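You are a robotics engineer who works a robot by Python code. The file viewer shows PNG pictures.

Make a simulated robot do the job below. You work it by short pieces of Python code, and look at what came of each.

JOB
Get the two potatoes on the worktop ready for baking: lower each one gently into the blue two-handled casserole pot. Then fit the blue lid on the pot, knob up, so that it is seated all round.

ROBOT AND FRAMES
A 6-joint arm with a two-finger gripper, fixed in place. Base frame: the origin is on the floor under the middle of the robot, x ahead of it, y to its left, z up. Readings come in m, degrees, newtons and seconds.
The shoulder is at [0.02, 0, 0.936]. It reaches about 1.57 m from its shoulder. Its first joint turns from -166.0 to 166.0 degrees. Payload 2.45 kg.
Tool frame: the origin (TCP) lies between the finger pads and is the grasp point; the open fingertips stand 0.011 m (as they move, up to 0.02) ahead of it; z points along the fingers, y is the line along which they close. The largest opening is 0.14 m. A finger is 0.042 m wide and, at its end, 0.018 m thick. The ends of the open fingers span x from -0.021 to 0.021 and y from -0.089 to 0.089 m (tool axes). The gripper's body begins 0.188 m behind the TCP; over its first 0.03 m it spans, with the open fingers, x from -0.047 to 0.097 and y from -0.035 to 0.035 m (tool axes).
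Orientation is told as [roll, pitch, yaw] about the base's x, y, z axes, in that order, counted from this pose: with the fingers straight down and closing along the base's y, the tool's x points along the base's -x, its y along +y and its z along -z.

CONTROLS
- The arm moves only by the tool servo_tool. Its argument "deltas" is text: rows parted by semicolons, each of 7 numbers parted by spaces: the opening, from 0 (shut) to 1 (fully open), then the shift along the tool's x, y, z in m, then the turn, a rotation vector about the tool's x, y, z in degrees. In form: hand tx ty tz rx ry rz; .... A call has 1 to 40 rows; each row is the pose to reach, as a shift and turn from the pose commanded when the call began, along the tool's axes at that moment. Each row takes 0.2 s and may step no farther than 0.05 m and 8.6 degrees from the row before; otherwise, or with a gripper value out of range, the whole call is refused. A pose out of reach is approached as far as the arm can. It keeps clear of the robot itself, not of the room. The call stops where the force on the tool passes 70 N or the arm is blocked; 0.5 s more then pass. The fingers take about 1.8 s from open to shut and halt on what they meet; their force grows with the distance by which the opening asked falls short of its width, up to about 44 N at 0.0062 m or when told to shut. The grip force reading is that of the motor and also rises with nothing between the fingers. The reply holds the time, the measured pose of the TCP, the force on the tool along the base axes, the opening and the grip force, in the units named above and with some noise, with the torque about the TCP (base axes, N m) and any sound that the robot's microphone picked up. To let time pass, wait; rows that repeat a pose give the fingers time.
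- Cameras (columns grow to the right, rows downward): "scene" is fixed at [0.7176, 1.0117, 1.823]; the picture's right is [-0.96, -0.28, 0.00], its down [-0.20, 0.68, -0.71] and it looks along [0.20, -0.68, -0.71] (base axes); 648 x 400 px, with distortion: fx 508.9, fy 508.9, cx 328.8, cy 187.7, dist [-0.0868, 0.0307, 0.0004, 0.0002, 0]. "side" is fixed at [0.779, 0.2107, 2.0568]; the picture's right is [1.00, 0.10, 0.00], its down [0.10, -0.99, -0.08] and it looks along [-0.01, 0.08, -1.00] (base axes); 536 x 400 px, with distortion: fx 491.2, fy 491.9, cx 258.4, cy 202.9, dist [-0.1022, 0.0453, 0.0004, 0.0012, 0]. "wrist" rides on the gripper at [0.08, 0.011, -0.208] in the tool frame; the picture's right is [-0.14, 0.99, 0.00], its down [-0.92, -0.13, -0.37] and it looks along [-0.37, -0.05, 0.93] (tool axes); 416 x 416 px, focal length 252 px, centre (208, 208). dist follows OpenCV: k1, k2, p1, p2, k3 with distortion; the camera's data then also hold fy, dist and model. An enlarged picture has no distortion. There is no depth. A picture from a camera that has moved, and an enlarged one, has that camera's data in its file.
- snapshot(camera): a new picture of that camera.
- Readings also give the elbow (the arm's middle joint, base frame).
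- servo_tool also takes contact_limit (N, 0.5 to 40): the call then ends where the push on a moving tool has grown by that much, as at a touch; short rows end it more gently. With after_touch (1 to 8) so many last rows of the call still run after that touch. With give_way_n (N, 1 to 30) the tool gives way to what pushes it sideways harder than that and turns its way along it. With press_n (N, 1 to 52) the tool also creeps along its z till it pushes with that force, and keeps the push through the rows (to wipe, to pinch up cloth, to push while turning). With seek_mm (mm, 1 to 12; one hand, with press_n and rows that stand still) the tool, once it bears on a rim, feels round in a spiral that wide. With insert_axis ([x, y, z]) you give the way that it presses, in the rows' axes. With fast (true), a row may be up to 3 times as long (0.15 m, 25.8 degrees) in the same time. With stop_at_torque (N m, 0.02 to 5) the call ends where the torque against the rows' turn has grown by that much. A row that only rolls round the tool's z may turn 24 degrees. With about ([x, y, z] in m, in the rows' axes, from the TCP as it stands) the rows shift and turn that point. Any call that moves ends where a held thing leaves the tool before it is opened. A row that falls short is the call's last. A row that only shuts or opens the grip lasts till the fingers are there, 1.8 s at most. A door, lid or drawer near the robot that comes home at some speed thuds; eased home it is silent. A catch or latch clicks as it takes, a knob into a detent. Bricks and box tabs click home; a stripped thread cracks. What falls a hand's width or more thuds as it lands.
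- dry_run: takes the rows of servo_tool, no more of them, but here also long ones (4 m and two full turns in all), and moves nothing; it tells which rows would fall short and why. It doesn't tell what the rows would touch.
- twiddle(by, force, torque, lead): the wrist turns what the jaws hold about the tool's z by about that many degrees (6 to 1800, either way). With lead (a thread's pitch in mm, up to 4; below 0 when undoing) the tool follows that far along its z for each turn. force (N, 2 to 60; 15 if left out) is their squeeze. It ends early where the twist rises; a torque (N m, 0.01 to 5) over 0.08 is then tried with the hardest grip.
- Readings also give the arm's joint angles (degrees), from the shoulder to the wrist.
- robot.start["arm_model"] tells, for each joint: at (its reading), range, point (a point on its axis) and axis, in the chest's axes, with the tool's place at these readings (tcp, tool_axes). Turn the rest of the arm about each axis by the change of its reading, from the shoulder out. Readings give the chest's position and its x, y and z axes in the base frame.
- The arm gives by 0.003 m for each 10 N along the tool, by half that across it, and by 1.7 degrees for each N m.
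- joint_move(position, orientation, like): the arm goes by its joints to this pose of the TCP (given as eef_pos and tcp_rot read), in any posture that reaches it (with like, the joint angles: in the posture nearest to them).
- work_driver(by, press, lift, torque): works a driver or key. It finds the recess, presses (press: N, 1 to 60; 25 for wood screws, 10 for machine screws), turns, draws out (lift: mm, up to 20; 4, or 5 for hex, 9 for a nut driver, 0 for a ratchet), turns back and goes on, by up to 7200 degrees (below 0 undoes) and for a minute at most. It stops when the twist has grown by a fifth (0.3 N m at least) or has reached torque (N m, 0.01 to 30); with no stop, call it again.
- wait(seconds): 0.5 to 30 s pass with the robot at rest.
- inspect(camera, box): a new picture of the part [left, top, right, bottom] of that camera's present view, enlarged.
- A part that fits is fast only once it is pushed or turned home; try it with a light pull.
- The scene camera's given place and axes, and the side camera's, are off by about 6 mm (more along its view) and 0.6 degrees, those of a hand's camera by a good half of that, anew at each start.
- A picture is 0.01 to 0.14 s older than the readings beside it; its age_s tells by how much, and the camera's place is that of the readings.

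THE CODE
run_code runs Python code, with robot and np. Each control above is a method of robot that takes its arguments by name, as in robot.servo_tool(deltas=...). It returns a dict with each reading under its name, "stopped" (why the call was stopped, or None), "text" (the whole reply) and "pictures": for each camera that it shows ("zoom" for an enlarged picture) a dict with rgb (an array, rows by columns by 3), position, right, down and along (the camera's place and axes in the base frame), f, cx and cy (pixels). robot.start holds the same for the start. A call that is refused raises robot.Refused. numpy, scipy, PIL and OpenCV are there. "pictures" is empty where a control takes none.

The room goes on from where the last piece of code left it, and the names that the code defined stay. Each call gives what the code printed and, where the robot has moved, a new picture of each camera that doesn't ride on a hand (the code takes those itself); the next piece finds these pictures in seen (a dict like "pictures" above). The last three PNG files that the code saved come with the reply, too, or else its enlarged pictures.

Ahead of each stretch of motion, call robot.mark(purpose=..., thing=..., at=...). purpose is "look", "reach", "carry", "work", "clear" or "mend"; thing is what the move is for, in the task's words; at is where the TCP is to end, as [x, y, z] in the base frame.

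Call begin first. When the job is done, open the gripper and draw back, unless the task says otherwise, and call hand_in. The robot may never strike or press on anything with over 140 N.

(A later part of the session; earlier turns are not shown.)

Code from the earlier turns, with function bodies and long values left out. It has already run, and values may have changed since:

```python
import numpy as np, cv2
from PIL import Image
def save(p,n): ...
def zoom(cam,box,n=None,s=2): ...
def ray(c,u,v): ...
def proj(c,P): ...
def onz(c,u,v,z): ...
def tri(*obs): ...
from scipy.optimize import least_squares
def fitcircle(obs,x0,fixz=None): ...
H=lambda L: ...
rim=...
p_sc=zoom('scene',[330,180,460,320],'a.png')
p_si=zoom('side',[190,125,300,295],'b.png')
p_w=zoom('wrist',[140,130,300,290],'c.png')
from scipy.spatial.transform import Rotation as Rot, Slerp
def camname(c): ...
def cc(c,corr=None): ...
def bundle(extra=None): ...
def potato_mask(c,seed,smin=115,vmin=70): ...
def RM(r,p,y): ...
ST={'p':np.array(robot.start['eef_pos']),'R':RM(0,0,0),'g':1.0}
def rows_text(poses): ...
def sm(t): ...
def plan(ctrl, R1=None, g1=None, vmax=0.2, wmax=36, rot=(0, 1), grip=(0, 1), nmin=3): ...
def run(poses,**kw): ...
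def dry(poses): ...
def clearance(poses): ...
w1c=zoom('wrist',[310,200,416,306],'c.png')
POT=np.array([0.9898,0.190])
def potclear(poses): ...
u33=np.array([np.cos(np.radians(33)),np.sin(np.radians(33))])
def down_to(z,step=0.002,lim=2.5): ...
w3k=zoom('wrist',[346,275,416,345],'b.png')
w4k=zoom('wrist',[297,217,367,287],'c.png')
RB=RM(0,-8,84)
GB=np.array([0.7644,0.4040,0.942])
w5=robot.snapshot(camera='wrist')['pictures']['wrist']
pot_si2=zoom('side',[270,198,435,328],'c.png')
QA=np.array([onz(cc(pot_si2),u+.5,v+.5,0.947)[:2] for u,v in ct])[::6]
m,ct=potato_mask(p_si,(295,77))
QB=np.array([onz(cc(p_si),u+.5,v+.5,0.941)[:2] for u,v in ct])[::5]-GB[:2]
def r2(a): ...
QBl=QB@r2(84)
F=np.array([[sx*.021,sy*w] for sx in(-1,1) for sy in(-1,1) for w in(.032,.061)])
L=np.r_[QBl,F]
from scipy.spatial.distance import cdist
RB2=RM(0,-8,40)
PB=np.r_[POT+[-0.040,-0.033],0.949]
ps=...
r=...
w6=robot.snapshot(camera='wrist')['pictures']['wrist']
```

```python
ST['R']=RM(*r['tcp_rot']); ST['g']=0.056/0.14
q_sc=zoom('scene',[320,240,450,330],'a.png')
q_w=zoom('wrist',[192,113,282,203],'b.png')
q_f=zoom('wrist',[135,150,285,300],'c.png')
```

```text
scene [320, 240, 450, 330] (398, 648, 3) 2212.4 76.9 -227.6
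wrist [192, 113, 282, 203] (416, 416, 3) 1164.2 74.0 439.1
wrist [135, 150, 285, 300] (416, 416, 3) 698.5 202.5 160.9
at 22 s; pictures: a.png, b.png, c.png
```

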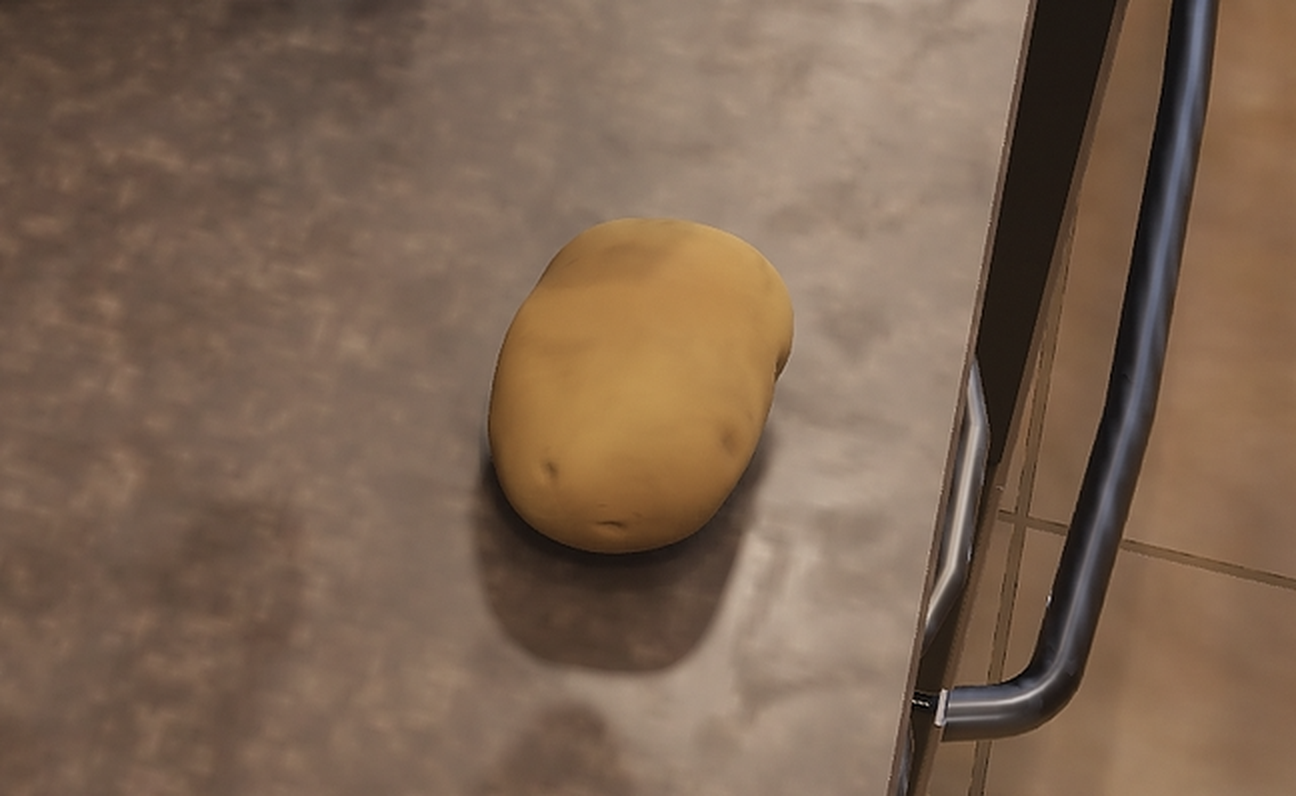

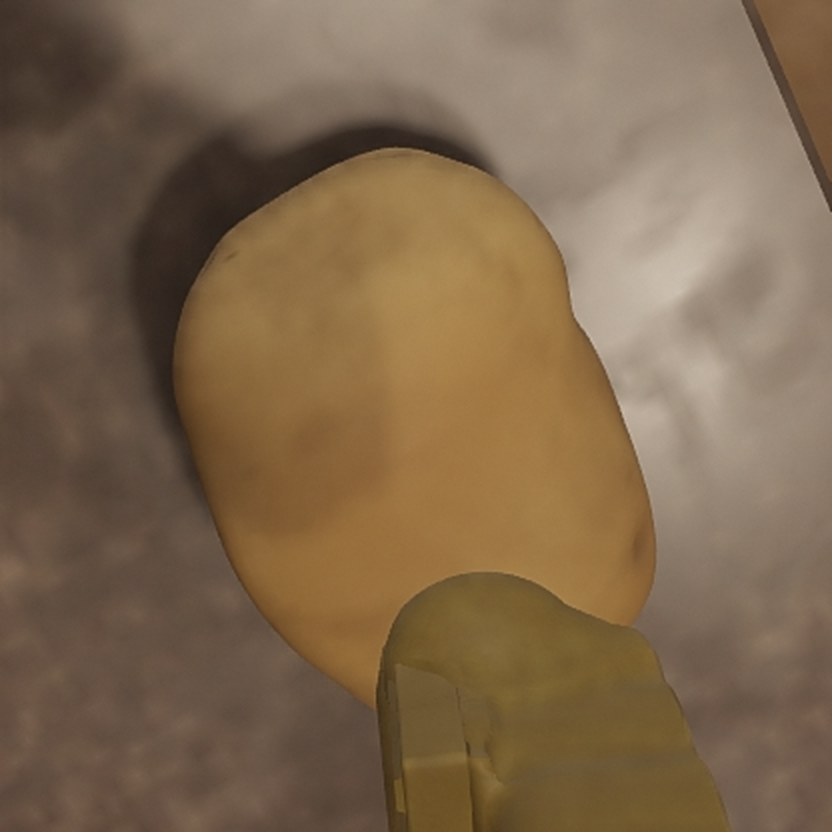

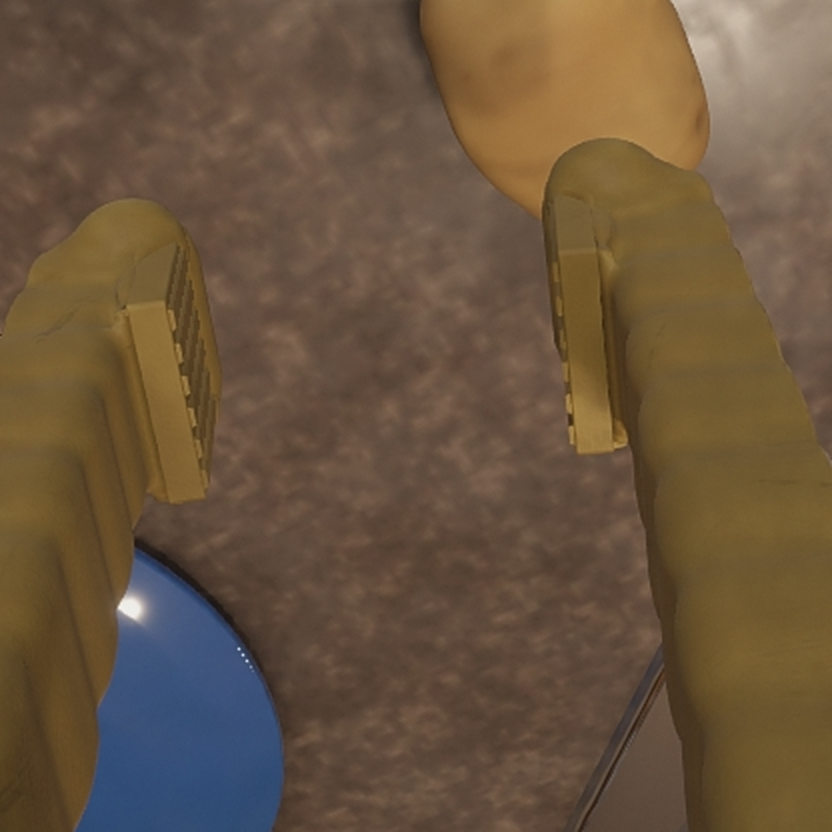

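```python
Tp=np.array(r['eef_pos']); TR=RM(*r['tcp_rot'])
def sym(c,l,rr,Tp,TR):
    f=lambda x:np.r_[proj(cc(c),Tp+TR@[x[0],-x[1],x[2]])[0]-np.array(l)/2,proj(cc(c),Tp+TR@x)[0]-np.array(rr)/2]
    s=least_squares(f,[0,.03,0.]); return s.x,s.fun.round(1)
def ony(c,uv,y,Tp,TR):
    o,d=ray(cc(c),uv[0]/2,uv[1]/2); o=TR.T@(o-Tp); d=TR.T@d; return o+d*(y-o[1])/d[1]
fs=zoom('scene',[335,180,425,245],'a.png')
for n,l,rr in (('top near',(166,301),(561,252)),('top far',(205,497),(577,452)),('bot near',(180,244),(555,195))):
    print(n,sym(q_f,l,rr,Tp,TR))
# ellipsoid fit to silhouettes at the start pose
def sil(c,seed,s,v): 
    m,ct=potato_mask(c,seed,s,v); return ct
obs=[(p_si,sil(p_si,(295,77),115,70)),(p_sc,sil(p_sc,(290,305),112,55))]
obs.append((w1c,H([(68,310),(90,240),(160,185),(255,159),(340,176),(400,213),(500,288),(560,385),(530,452),(430,505),(310,512),(210,490),(130,422),(80,370)])-.5))
obs.append((p_w,H([(573,330),(585,285),(630,264),(720,266),(730,388),(675,402),(600,387)])-.5))
def fitell(obs,x0):
    def res(x):
        Rm=Rot.from_euler('xyz',x[6:9],degrees=True).as_matrix(); M=np.diag(1/x[3:6])@Rm.T; out=[]
        for c,ct in obs:
            c2=cc(c)
            for u,v in ct[::max(1,len(ct)//16)]:
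                o,d=ray(c2,u+.5,v+.5); o=M@(o-x[:3]); d=M@d; d/=np.linalg.norm(d)
                out.append((np.linalg.norm(o-d*(o@d))-1)*.033)
        return out
    s=least_squares(res,x0,x_scale=[.01]*6+[10]*3); return s.x,np.std(s.fun)
EB=fitell(obs,[.764,.404,.94,.046,.032,.026,0,0,84]); print(EB)
print('eyes before',[onz(cc(p_sc),u/2,v/2,z) for u,v,z in((517,665,.955),(556,701,.945),(634,647,.955))])
print('eyes after ',[onz(cc(q_sc),u/2,v/2,z) for u,v,z in((550,469,.955),(612,524,.945),(729,438,.955))])
print('eyes gripped',[onz(cc(q_sc),u/2,v/2,z) for u,v,z in((528,506,.955),(588,562,.945),(708,477,.955))])
print('eye3 tri',tri((cc(q_sc),729/2,438/2),(cc(q_w),637/2,545/2)))
print('centre now',tri((cc(q_sc),640/2,385/2),(cc(q_w),412/2,432/2)))
```

```text
scene [335, 180, 425, 245] (398, 648, 3) 3102.9 10.6 46.9
top near (array([ 0.0206,  0.0249, -0.0446]), array([ 0. ,  0.2, -0. , -0.2]))
top far (array([-0.0052,  0.0242, -0.0488]), array([-0. , -0.1,  0. ,  0.1]))
bot near (array([ 0.0203,  0.0268, -0.0197]), array([-0. , -0.2,  0. ,  0.2]))
(array([ 0.7659,  0.4038,  0.9416,  0.0464,  0.0346,  0.0301, 31.2065,
       -5.2857, 83.3949]), np.float64(0.001230149972815578))
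eyes before [array([0.781 , 0.4427, 0.955 ]), array([0.7653, 0.4469, 0.945 ]), array([0.7424, 0.424 , 0.955 ])]
eyes after  [array([0.7793, 0.4319, 0.955 ]), array([0.7632, 0.436 , 0.945 ]), array([0.7411, 0.4124, 0.955 ])]
eyes gripped [array([0.7821, 0.443 , 0.955 ]), array([0.7665, 0.4474, 0.945 ]), array([0.7439, 0.4242, 0.955 ])]
eye3 tri (array([0.7413, 0.4174, 0.9623]), [0.0004, 0.0004])
centre now (array([0.7644, 0.3927, 0.9395]), [0.0002, 0.0002])
at 22 s; pictures: a.png
```

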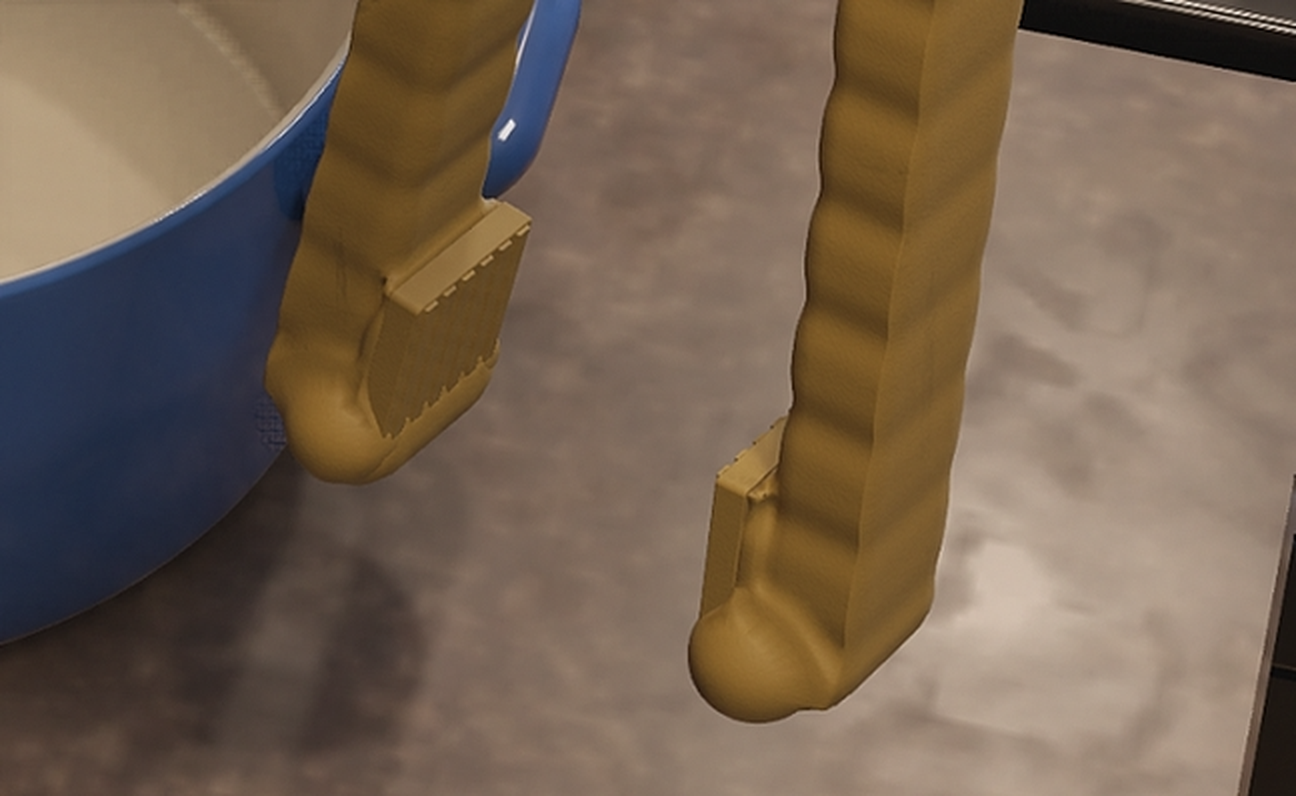

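```python
for n,a,b in (('L top far',(417,314),(205,497)),('L top near',(531,220),(166,301)),('R top far',(716,479),(577,452)),('R top near',(781,418),(561,252)),('L bot near',(498,345),(180,244))):
    p,e=tri((cc(fs),a[0]/2,a[1]/2),(cc(q_f),b[0]/2,b[1]/2)); print(n,TR.T@(p-Tp),e)
def onx(c,uv,x,Tp,TR):
    o,d=ray(cc(c),uv[0]/2,uv[1]/2); o=TR.T@(o-Tp); d=TR.T@d; return o+d*(x-o[0])/d[0]
print('tip balls',onx(fs,(342,430),-.012,Tp,TR),onx(fs,(753,659),-.012,Tp,TR))
# visual hull cross-sections of the potato (start pose)
def polymask(c,pts):
    m=np.zeros(c['rgb'].shape[:2],np.uint8); cv2.fillPoly(m,[np.round(H(pts)).astype(np.int32)],1); return m>0
views=[(p_si,potato_mask(p_si,(295,77))[0],np.zeros(3)),(p_sc,potato_mask(p_sc,(290,305),112,55)[0],np.zeros(3)),
 (w1c,polymask(w1c,[(68,310),(74,270),(90,240),(120,210),(160,185),(205,166),(255,159),(300,163),(340,176),(400,213),(450,247),(500,288),(545,340),(560,385),(552,422),(530,452),(485,485),(430,505),(310,512),(255,505),(210,490),(130,422),(100,400),(80,370)]),np.zeros(3)),
 (w5,polymask(w5,[(332,370),(338,345),(360,322),(390,312),(425,309),(455,325),(473,355),(478,420),(479,470),(465,489),(440,500),(410,506),(385,497),(352,468),(338,430)]),np.array([.0012,.0004,0])),
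 (q_w,polymask(q_w,[(173,370),(185,300),(225,235),(310,180),(395,148),(450,158),(505,182),(560,245),(575,320),(620,400),(656,550),(640,620),(570,690),(450,720),(375,705),(290,645),(235,570)]),np.array([-.0017,-.011,0])),
 (p_w,polymask(p_w,[(573,330),(578,295),(600,272),(630,264),(720,266),(790,290),(790,370),(730,388),(675,402),(610,391),(580,365)]),np.zeros(3))]
tiles=[]
ax=np.array([np.cos(np.radians(84)),np.sin(np.radians(84)),0]); nx=np.array([ax[1],-ax[0],0])
for s in (-.025,-.015,-.005,.005,.015,.025):
    T,Z=np.meshgrid(np.linspace(-.05,.05,300),np.linspace(.995,.895,300))
    W=np.array([*GB[:2],0])+s*ax+T.reshape(-1,1)*nx+Z.reshape(-1,1)*[0,0,1]; ok=np.ones(len(W),bool)
    for c,m,off in views:
        uv=proj(cc(c),W+off).astype(int); uv=np.clip(uv,0,np.array(m.shape[::-1])-1); ok&=m[uv[:,1],uv[:,0]]
    t=np.dstack([ok.reshape(300,300)*200]*3).astype(np.uint8)
    for z in (.917,.942): t[int((.995-z)*3000)]=(255,0,0)
    t[:,150]=(0,255,0); tiles.append(t)
Image.fromarray(np.vstack([np.hstack(tiles[:3]),np.hstack(tiles[3:])])).save('a.png')
```

```text
L top far [-0.0167 -0.0291 -0.0268] [0.0001, 0.0001]
L top near [ 0.0146 -0.0288 -0.0271] [0.0, 0.0]
R top far [-0.0165  0.026  -0.0269] [0.0002, 0.0002]
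R top near [ 0.0109  0.0247 -0.0197] [0.0023, 0.0023]
L bot near [ 0.0143 -0.0306 -0.0002] [0.0002, 0.0002]
tip balls [-0.012  -0.0413  0.0079] [-0.012   0.0367  0.0068]
at 22 s; pictures: a.png
```

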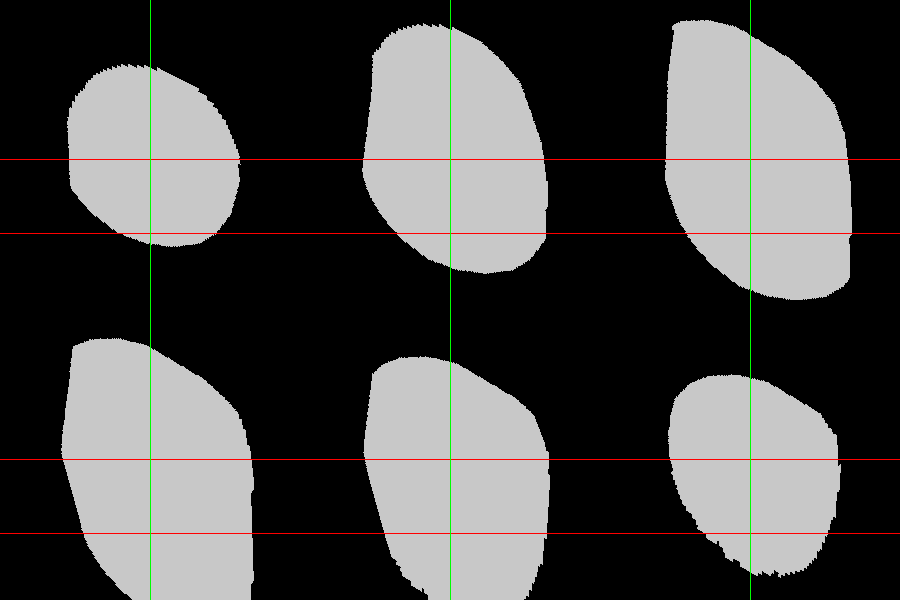

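```python
RB=RM(0,0,83); GB=np.array([0.7640,0.3945,0.935])
robot.mark(purpose='mend',thing='second potato',at=GB.tolist())
ps=plan([[*GB[:2],1.06],[*GB[:2],1.0],[*GB[:2],0.943]],RB,0.092/0.14,vmax=0.15,rot=(0,.6),grip=(0,.3))
print(np.array([p for g,p,R in ps]))
r=run(ps)
if not r['stopped']: r=down_to(0.927,0.002,2.0)
b=zoom('scene',[320,240,450,330],'a.png')
b=zoom('wrist',[130,120,290,280],'b.png')
```

```text
[[0.7981 0.3608 1.0928]
 [0.7887 0.3701 1.0829]
 [0.7747 0.3839 1.0641]
 [0.7649 0.3936 1.0396]
 [0.764  0.3945 1.0114]
 [0.764  0.3945 0.9831]
 [0.764  0.3945 0.9584]
 [0.764  0.3945 0.9453]
 [0.764  0.3945 0.943 ]]
time: 24.3
eef_pos: [0.7629, 0.3926, 0.9417]
tcp_rot: [0.0, -0.1, 83.0]
ft_force: [-0.5, 0.3, -0.5]
wrist_torque: [0.02, -0.01, -0.01]
opening: 0.0918
grasp_force: 0.1
joint angles: [-27.9, 27.1, 0.0, 97.9, 0.1, 55.0, -55.2]
elbow: [0.3379, 0.1649, 1.5389]
joints allow a turn about the tool's z of: [220.0, -110.0]
chest position: [-0.0001, -0.0008, 0.9361]
chest axes: [[1.0, -0.0004, -0.0001], [0.0004, 1.0, -0.0001], [0.0001, 0.0001, 1.0]]
cmd [0.764  0.3945 0.943 ] pics []
STOPPED stopped in row 7: the force on the tool changed by as much as was asked; the commanded pose now lies on the row's line, as far along as the tool got
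time: 26.2
eef_pos: [0.7637, 0.3943, 0.9313]
tcp_rot: [0.0, -0.1, 83.0]
ft_force: [0.1, 0.6, 0.8]
wrist_torque: [-0.03, -0.01, -0.02]
opening: 0.0918
grasp_force: 0.6
joint angles: [-27.9, 27.6, 0.0, 98.2, 0.1, 54.2, -55.1]
elbow: [0.3481, 0.1731, 1.5363]
joints allow a turn about the tool's z of: [220.0, -110.0]
chest position: [-0.0001, -0.0008, 0.9361]
chest axes: [[1.0, -0.0004, -0.0001], [0.0004, 1.0, -0.0001], [0.0001, 0.0001, 1.0]]
stopped in row 7: the force on the tool changed by as much as was asked; the commanded pose now lies on the row's line, as far along as the tool got
cmd [0.7637 0.3943 0.9313] pics []
scene [320, 240, 450, 330] (398, 648, 3) 2212.4 76.9 -227.6
wrist [130, 120, 290, 280] (416, 416, 3) 654.9 202.8 228.8
at 26 s; pictures: scene, side, a.png, b.png
```

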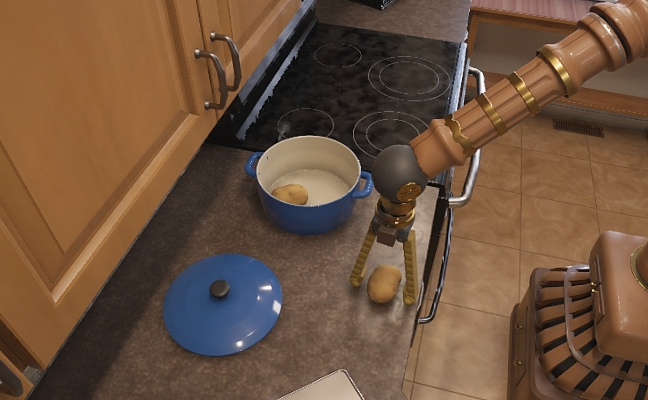

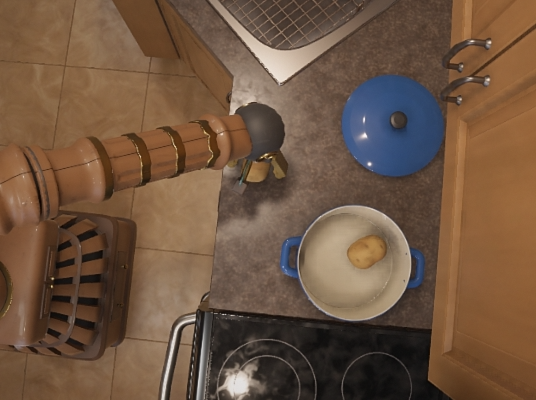

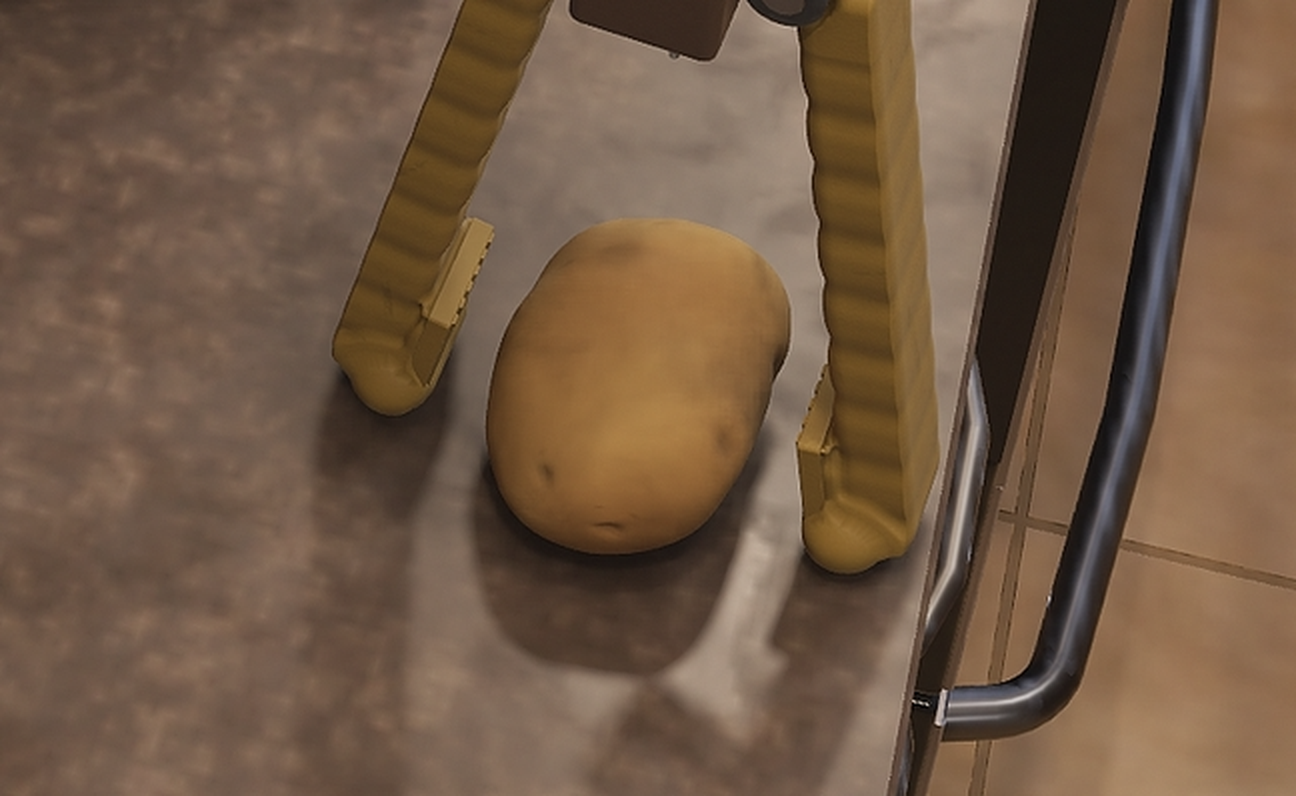

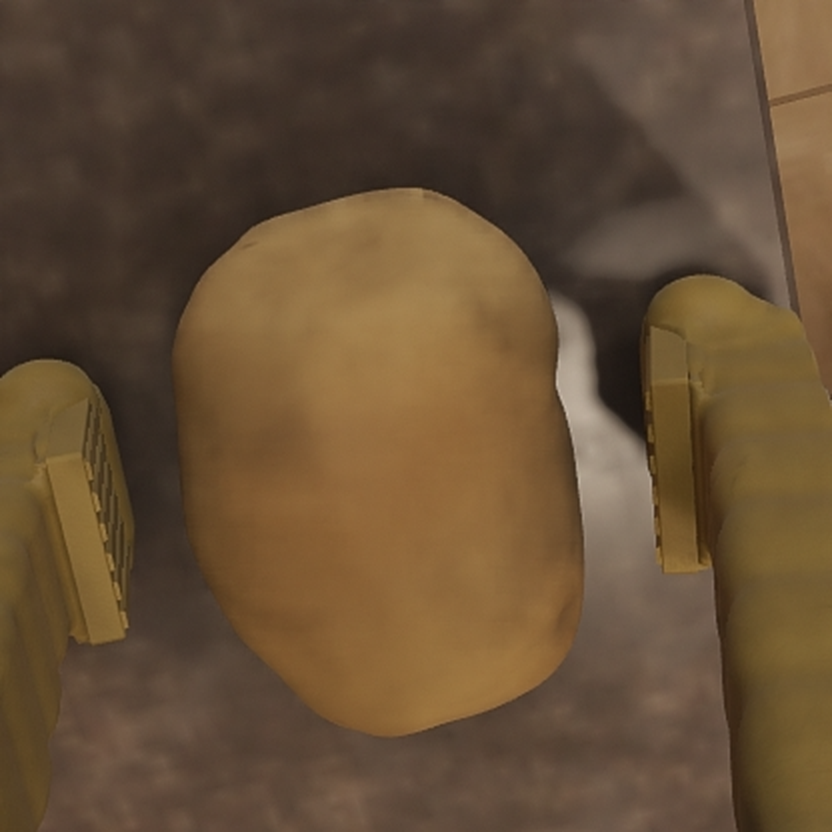

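```python
ST['p']=np.array([GB[0],GB[1],0.9312])
GB=np.array([0.7648,0.3945,0.9335])
r=run([(0.075/0.14,GB,RB),(0,GB,RB)])
b=zoom('scene',[320,240,450,330],'a.png')
wB=zoom('wrist',[130,120,290,280],'b.png')
```

```text
time: 28.0
eef_pos: [0.7634, 0.3942, 0.9327]
tcp_rot: [0.0, 0.0, 83.0]
ft_force: [-3.1, 0.0, 3.8]
wrist_torque: [0.01, -0.19, -0.04]
opening: 0.0643
grasp_force: 42.5
joint angles: [-28.0, 27.6, 0.0, 98.0, 0.0, 54.4, -55.1]
elbow: [0.3439, 0.1714, 1.5319]
joints allow a turn about the tool's z of: [220.0, -110.0]
chest position: [-0.0001, -0.0008, 0.9361]
chest axes: [[1.0, -0.0004, -0.0001], [0.0004, 1.0, -0.0001], [0.0001, 0.0001, 1.0]]
cmd [0.7648 0.3945 0.9335] pics []
scene [320, 240, 450, 330] (398, 648, 3) 2212.4 76.9 -227.6
wrist [130, 120, 290, 280] (416, 416, 3) 654.9 202.8 228.8
at 28 s; pictures: scene, side, a.png, b.png
```

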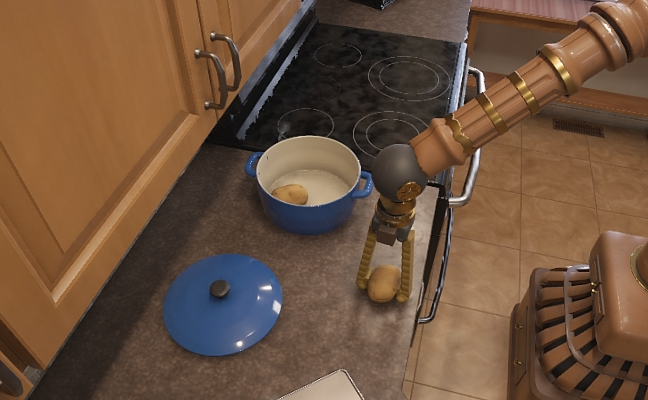

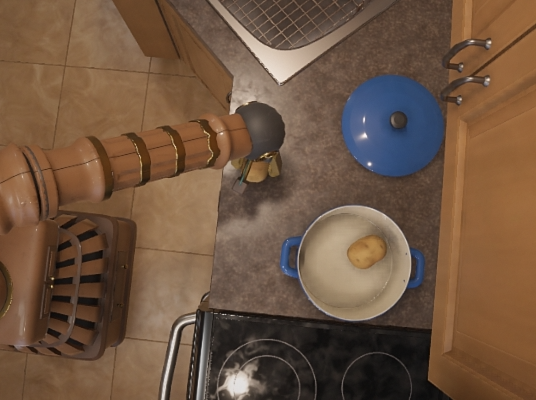

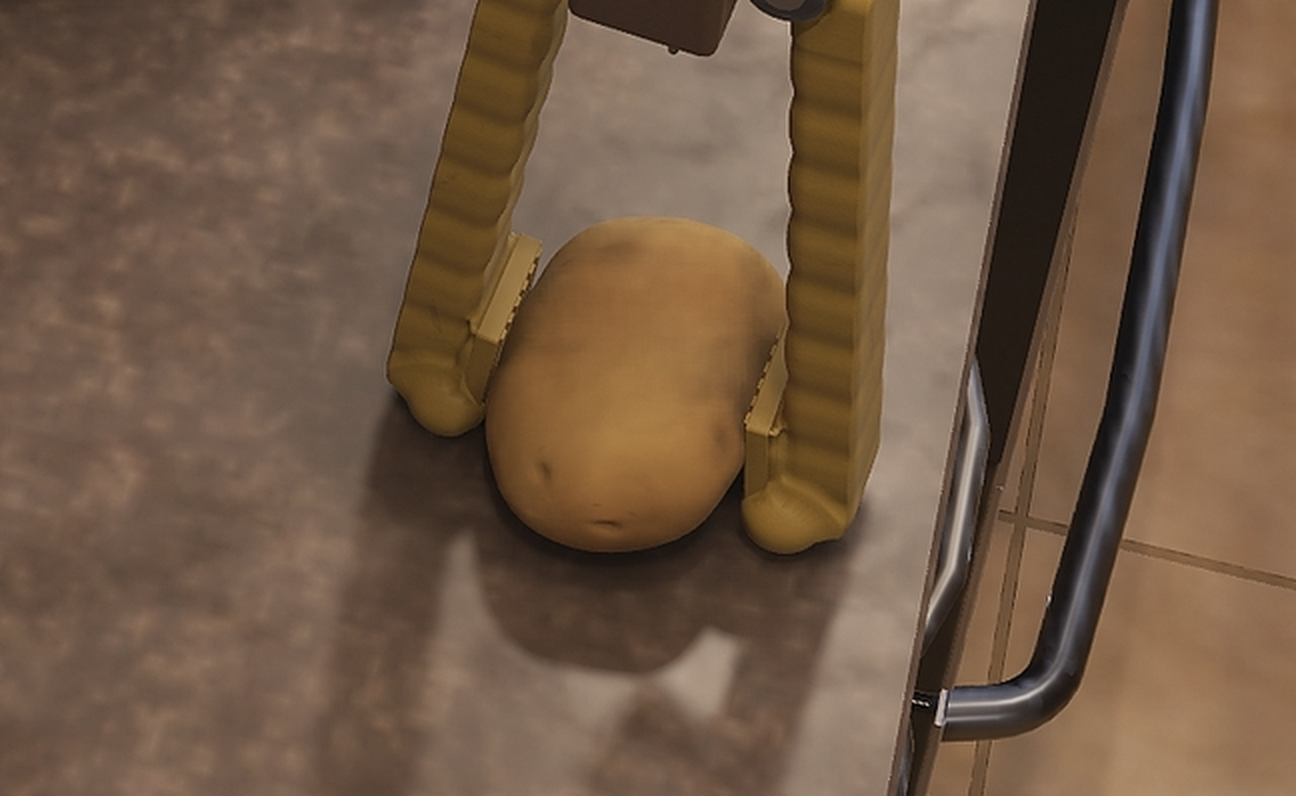

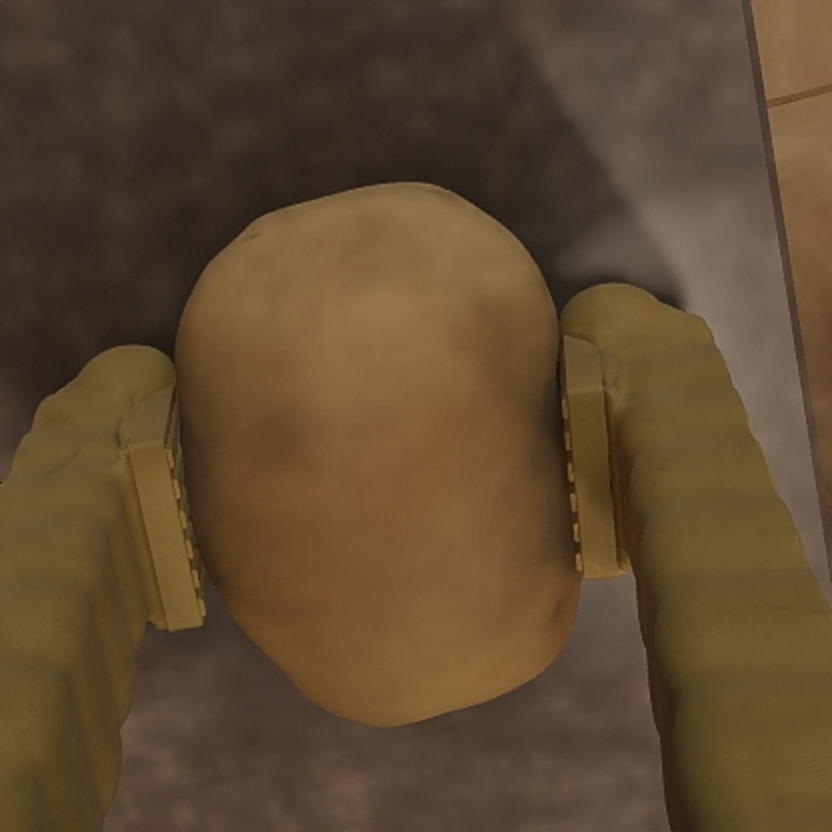

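```python
robot.mark(purpose='mend',thing='second potato',at=(GB+[0,0,.012]).tolist())
r=run(plan([GB+[0,0,.012]],vmax=0.02))
b=zoom('scene',[320,240,450,330],'a.png')
wB2=zoom('wrist',[130,120,290,280],'b.png')
```

```text
time: 29.4
eef_pos: [0.7643, 0.3952, 0.9469]
tcp_rot: [0.0, 0.0, 83.0]
ft_force: [0.7, 0.9, -1.1]
wrist_torque: [-0.01, 0.0, 0.03]
opening: 0.0643
grasp_force: 42.0
joint angles: [-28.0, 27.0, 0.0, 97.4, 0.0, 55.5, -55.0]
elbow: [0.339, 0.1667, 1.5391]
joints allow a turn about the tool's z of: [220.0, -110.0]
chest position: [-0.0001, -0.0008, 0.9361]
chest axes: [[1.0, -0.0004, -0.0001], [0.0004, 1.0, -0.0001], [0.0001, 0.0001, 1.0]]
cmd [0.7648 0.3945 0.9455] pics []
scene [320, 240, 450, 330] (398, 648, 3) 2212.4 76.9 -227.6
wrist [130, 120, 290, 280] (416, 416, 3) 654.9 202.8 228.8
at 29 s; pictures: scene, side, a.png, b.png
```

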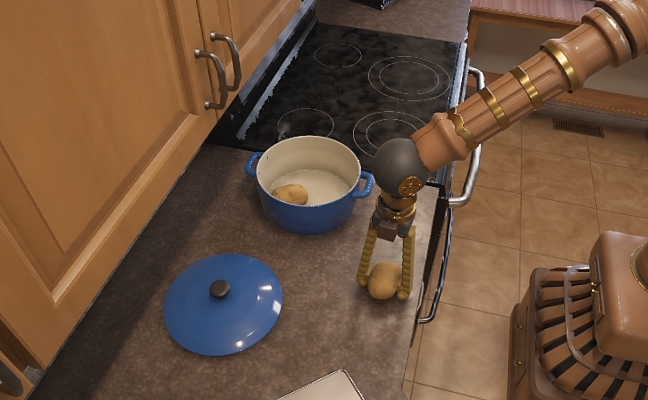

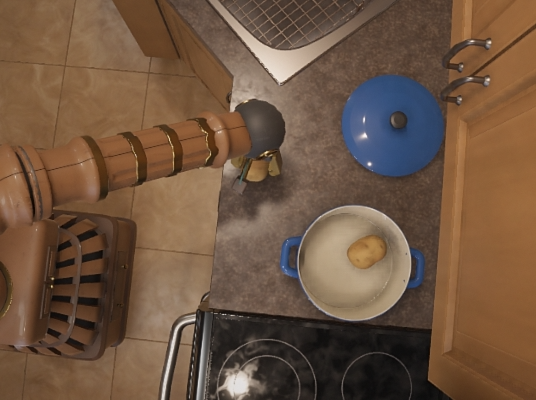

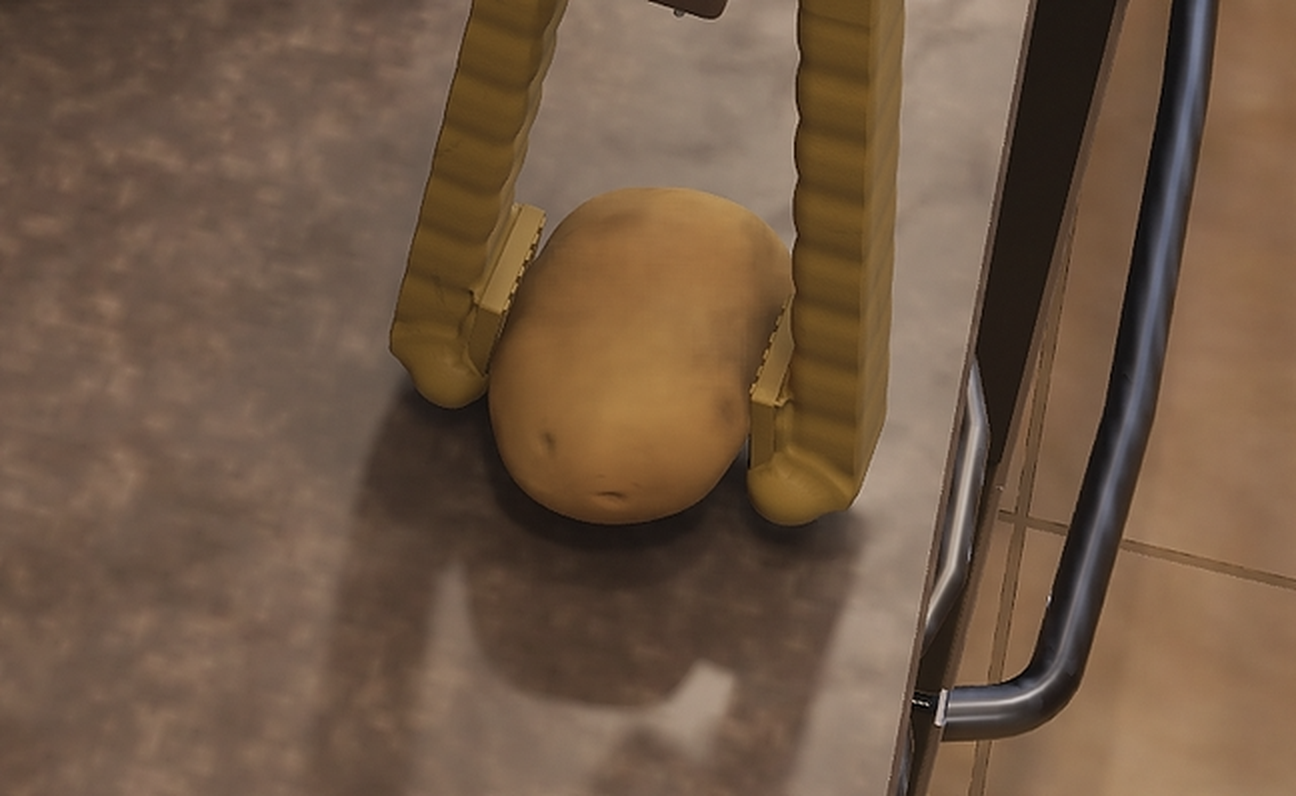

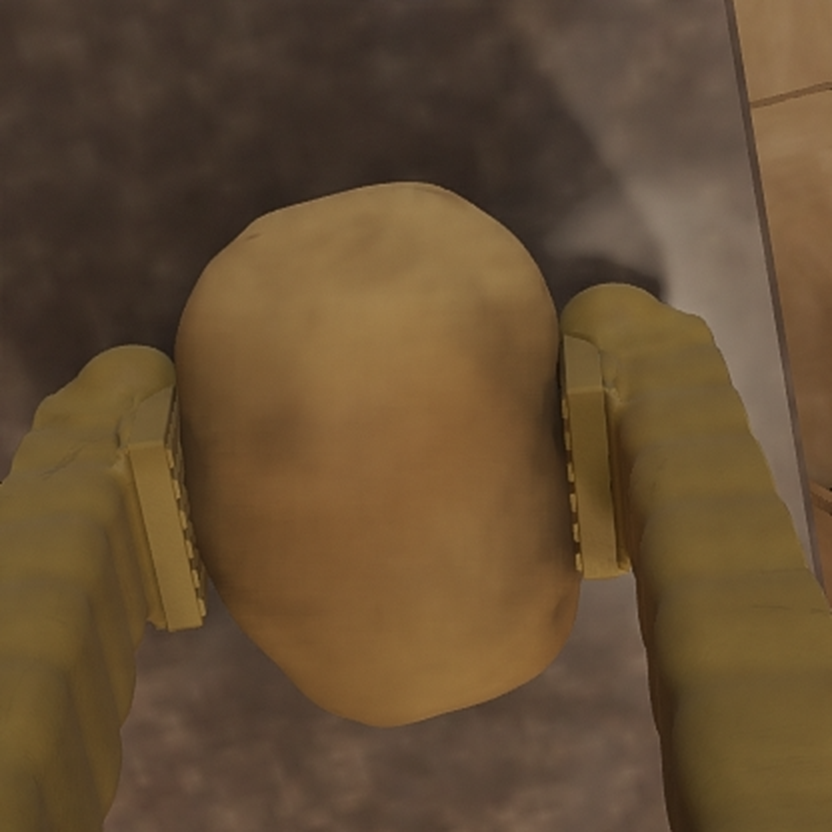

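```python
RB2=RM(0,0,39); PB=np.r_[POT+[-0.0395,-0.032],0.940]
ps=plan([[*GB[:2],1.085],[0.86,0.27,1.10],[PB[0]+.001,PB[1]+0.001,1.085],[*PB[:2],1.0],PB+[0,0,.012]],RB2,vmax=0.17,rot=(.15,.68))
print(clearance(ps),potclear(ps[:-7]),potclear(ps)); dry(ps)
assert clearance(ps)>0.025 and potclear(ps)>0.007
robot.mark(purpose='carry',thing='second potato',at=PB.tolist())
r=run(ps)
if not r['stopped'] and r['opening']>0.06 and r['ft_force'][2]<0.5:
    r=down_to(0.934,0.002)
w6=robot.snapshot(camera='wrist')['pictures']['wrist']
Image.fromarray(w6['rgb']).resize((832,832),Image.LANCZOS).save('a.png')
b=zoom('scene',[225,110,395,240],'b.png')
```

```text
0.035 0.02 0.01
23 rows every row is in reach
time: 34.1
eef_pos: [0.9497, 0.1574, 0.9518]
tcp_rot: [0.2, 0.2, 39.0]
ft_force: [-0.2, 0.2, -1.3]
wrist_torque: [-0.01, -0.03, 0.0]
opening: 0.0643
grasp_force: 42.0
joint angles: [-9.6, 34.5, 0.0, 83.3, 0.1, 62.6, -29.5]
elbow: [0.449, 0.0728, 1.4872]
joints allow a turn about the tool's z of: [200.0, -140.0]
chest position: [-0.0001, -0.0009, 0.9361]
chest axes: [[1.0, -0.0004, -0.0001], [0.0004, 1.0, 0.0], [0.0001, 0.0, 1.0]]
cmd [0.9503 0.158  0.952 ] pics []
STOPPED stopped in row 8: the force on the tool changed by as much as was asked; the commanded pose now lies on the row's line, as far along as the tool got
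time: 36.2
eef_pos: [0.9503, 0.1584, 0.9403]
tcp_rot: [0.2, 0.2, 39.0]
ft_force: [-0.3, -0.1, -1.1]
wrist_torque: [0.0, -0.01, -0.04]
opening: 0.0643
grasp_force: 42.3
joint angles: [-9.6, 34.9, 0.0, 83.9, 0.1, 61.4, -29.5]
elbow: [0.453, 0.0718, 1.4859]
joints allow a turn about the tool's z of: [200.0, -140.0]
chest position: [-0.0001, -0.0009, 0.9361]
chest axes: [[1.0, -0.0004, -0.0001], [0.0004, 1.0, 0.0], [0.0001, 0.0, 1.0]]
stopped in row 8: the force on the tool changed by as much as was asked; the commanded pose now lies on the row's line, as far along as the tool got
cmd [0.9503 0.1584 0.9403] pics []
scene [225, 110, 395, 240] (398, 648, 3) 1549.3 381.7 237.8
at 36 s; pictures: scene, side, a.png, b.png
```

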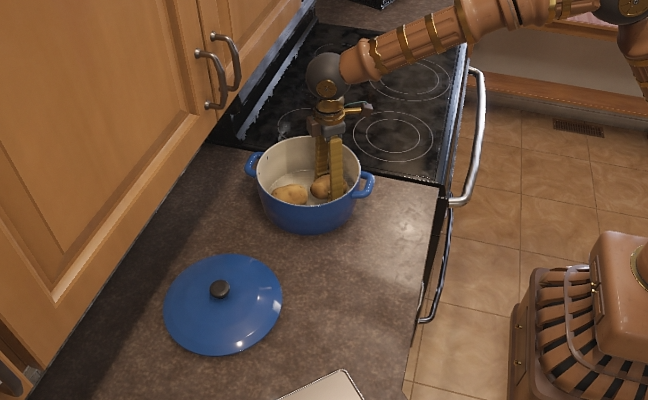

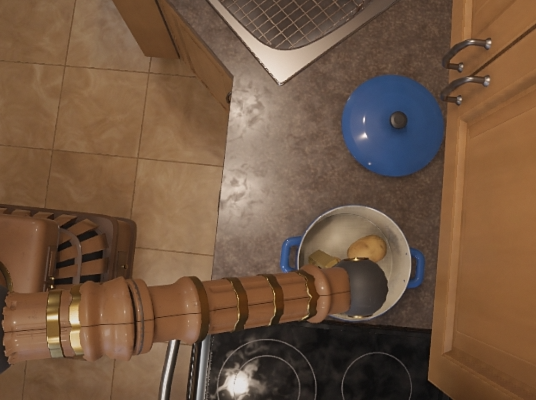

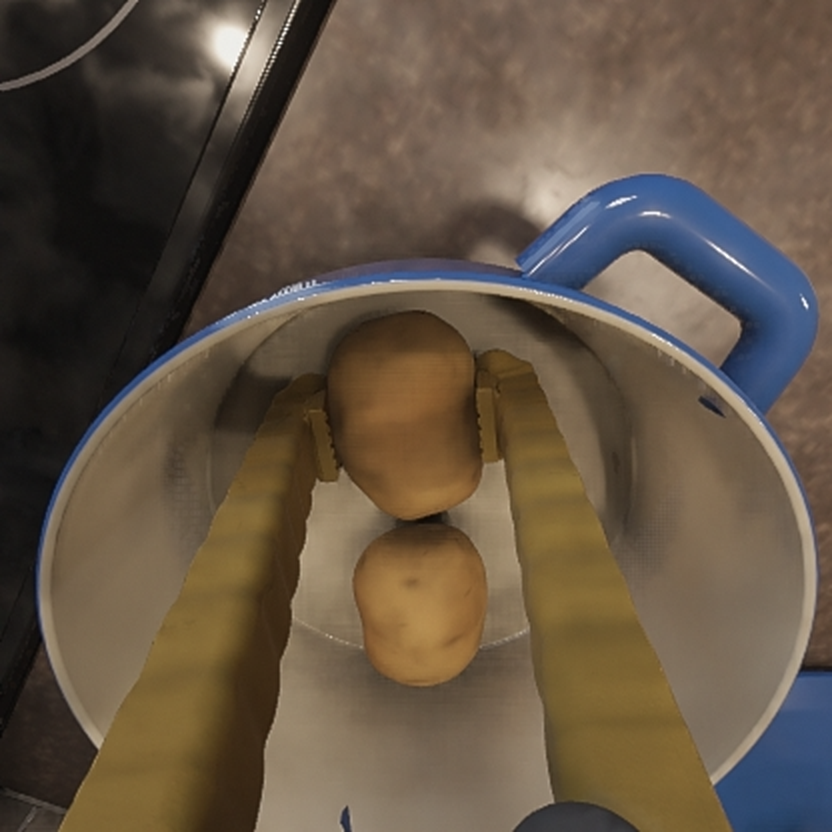

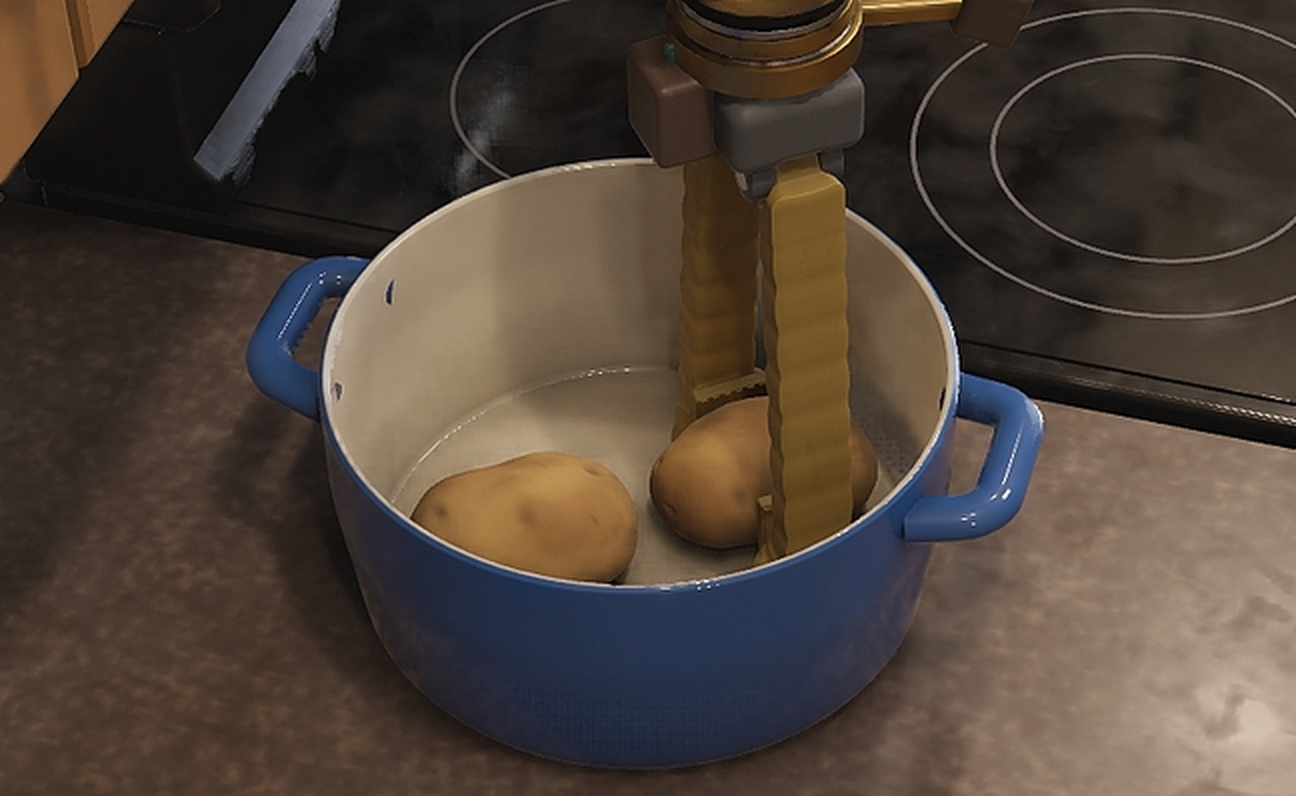

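```python
rim.append((w6,H([(430,281),(40,570),(817,580),(200,339),(700,364),(80,721),(750,755),(100,424),(780,452)])))
ST['p']=np.array([PB[0],PB[1],0.9402])
top=np.array([0.955,0.172,1.075])
ps0=[(0.083/0.14,ST['p'].copy(),RB2)]
ST['g']=0.083/0.14
ps=plan([ST['p']+[0,0,.085],top],RM(0,-5,35),vmax=0.16,rot=(.4,1))
print(clearance(ps),potclear(ps))
robot.mark(purpose='clear',thing='second potato',at=top.tolist())
r=run(ps0+ps)
w7=robot.snapshot(camera='wrist')['pictures']['wrist']
Image.fromarray(w7['rgb']).resize((832,832),Image.LANCZOS).save('a.png')
ex=lambda corr,P,C:[(P['cc1'][2]-0.914)/0.001]
CORR,P,C=bundle(ex)
K=P['knobtop']
def overlay(c,circles,n,s=2,gain=1):
    im=cv2.resize(np.clip(c['rgb'].astype(float)*gain,0,255).astype(np.uint8),None,fx=s,fy=s,interpolation=cv2.INTER_CUBIC)
    th=np.linspace(0,2*np.pi,90)
    for (x,y,z,R),col in zip(circles,[(255,0,0),(0,255,0),(255,255,0),(0,255,255),(255,0,255)]):
        for u,v in proj(cc(c),np.c_[x+R*np.cos(th),y+R*np.sin(th),z+0*th])*s: cv2.circle(im,(int(u),int(v)),1,col,-1)
    Image.fromarray(im).save(n)
cs=[(*K,.012),(*K[:2],K[2]-.006,.0208),(*K[:2],K[2]-.012,.0195),(*K[:2],K[2]-.028,.011)]
overlay(w3k,cs,'b.png',gain=2.2); overlay(w4k,cs,'c.png',gain=2)
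```

```text
0.038 0.01
time: 38.7
eef_pos: [0.9553, 0.1713, 1.075]
tcp_rot: [0.3, -4.7, 35.1]
ft_force: [-0.2, 0.0, 0.1]
wrist_torque: [0.0, 0.01, -0.02]
opening: 0.0828
grasp_force: 0.1
joint angles: [-9.6, 29.8, 0.0, 78.3, 2.4, 67.8, -26.3]
elbow: [0.4044, 0.0626, 1.5212]
joints allow a turn about the tool's z of: [190.0, -140.0]
chest position: [-0.0001, -0.0009, 0.9361]
chest axes: [[1.0, -0.0004, -0.0001], [0.0004, 1.0, 0.0], [0.0001, 0.0, 1.0]]
cmd [0.955 0.172 1.075] pics []
rms 0.7634857976721646 max 2.6529625474771 prior [-0.4  0.8 -0.   0.6  1.6  0.4  0.9 -0.6  1.2  0.3  0.4  0.2  1.4 -0.6
  0.1  0.1  1.4 -0.8]
scene [-0.0014  0.003  -0.0003] [0.2506 0.7328 0.1591]
side [ 0.0036 -0.0025  0.0081] [0.1503 0.1959 0.1089]
wrist [ 0.0032 -0.0013  0.0002] [ 0.0324  0.3581 -0.1865]
m1 [1.1013 0.1623 1.0076] [0.001  0.001  0.0013]
m2 [1.1016 0.2206 1.0066] [0.0009 0.0009 0.001 ]
h1t [1.0436 0.484  1.4782] [0.0013 0.0014 0.0015]
h1b [1.0434 0.4837 1.3944] [0.0012 0.0013 0.0015]
h2t [1.0435 0.4361 1.4781] [0.0013 0.0014 0.0015]
doorc [1.0429 0.0432 1.3486] [0.0011 0.0014 0.0015]
eye [0.7787 0.1826 0.9576] [0.0009 0.0009 0.0012]
eye2 [0.7275 0.1472 0.9604] [0.0009 0.0009 0.0012]
sink [0.8028 0.5961 0.9179] [0.0007 0.0009 0.0011]
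cc1 [0.689  0.6013 0.9141] [0.0008 0.0009 0.0008]
cc2 [0.6878 0.0554 0.9141] [0.0009 0.001  0.0009]
hob [0.7047 0.0354 0.9242] [0.001  0.001  0.0014]
knobtop [1.0745 0.5178 0.9738] [0.0007 0.001  0.001 ]
rim [0.9884 0.192  1.027  0.1193] [0.0008 0.0009 0.0009 0.0002]
floor [0.9881 0.1917 0.9225 0.1078] [0.0008 0.0009 0.001  0.0003]
lid [1.0742 0.5184 0.9251 0.1221] [0.0007 0.0009 0.0011 0.0003]
at 39 s; pictures: scene, side, a.png, b.png, c.png
```

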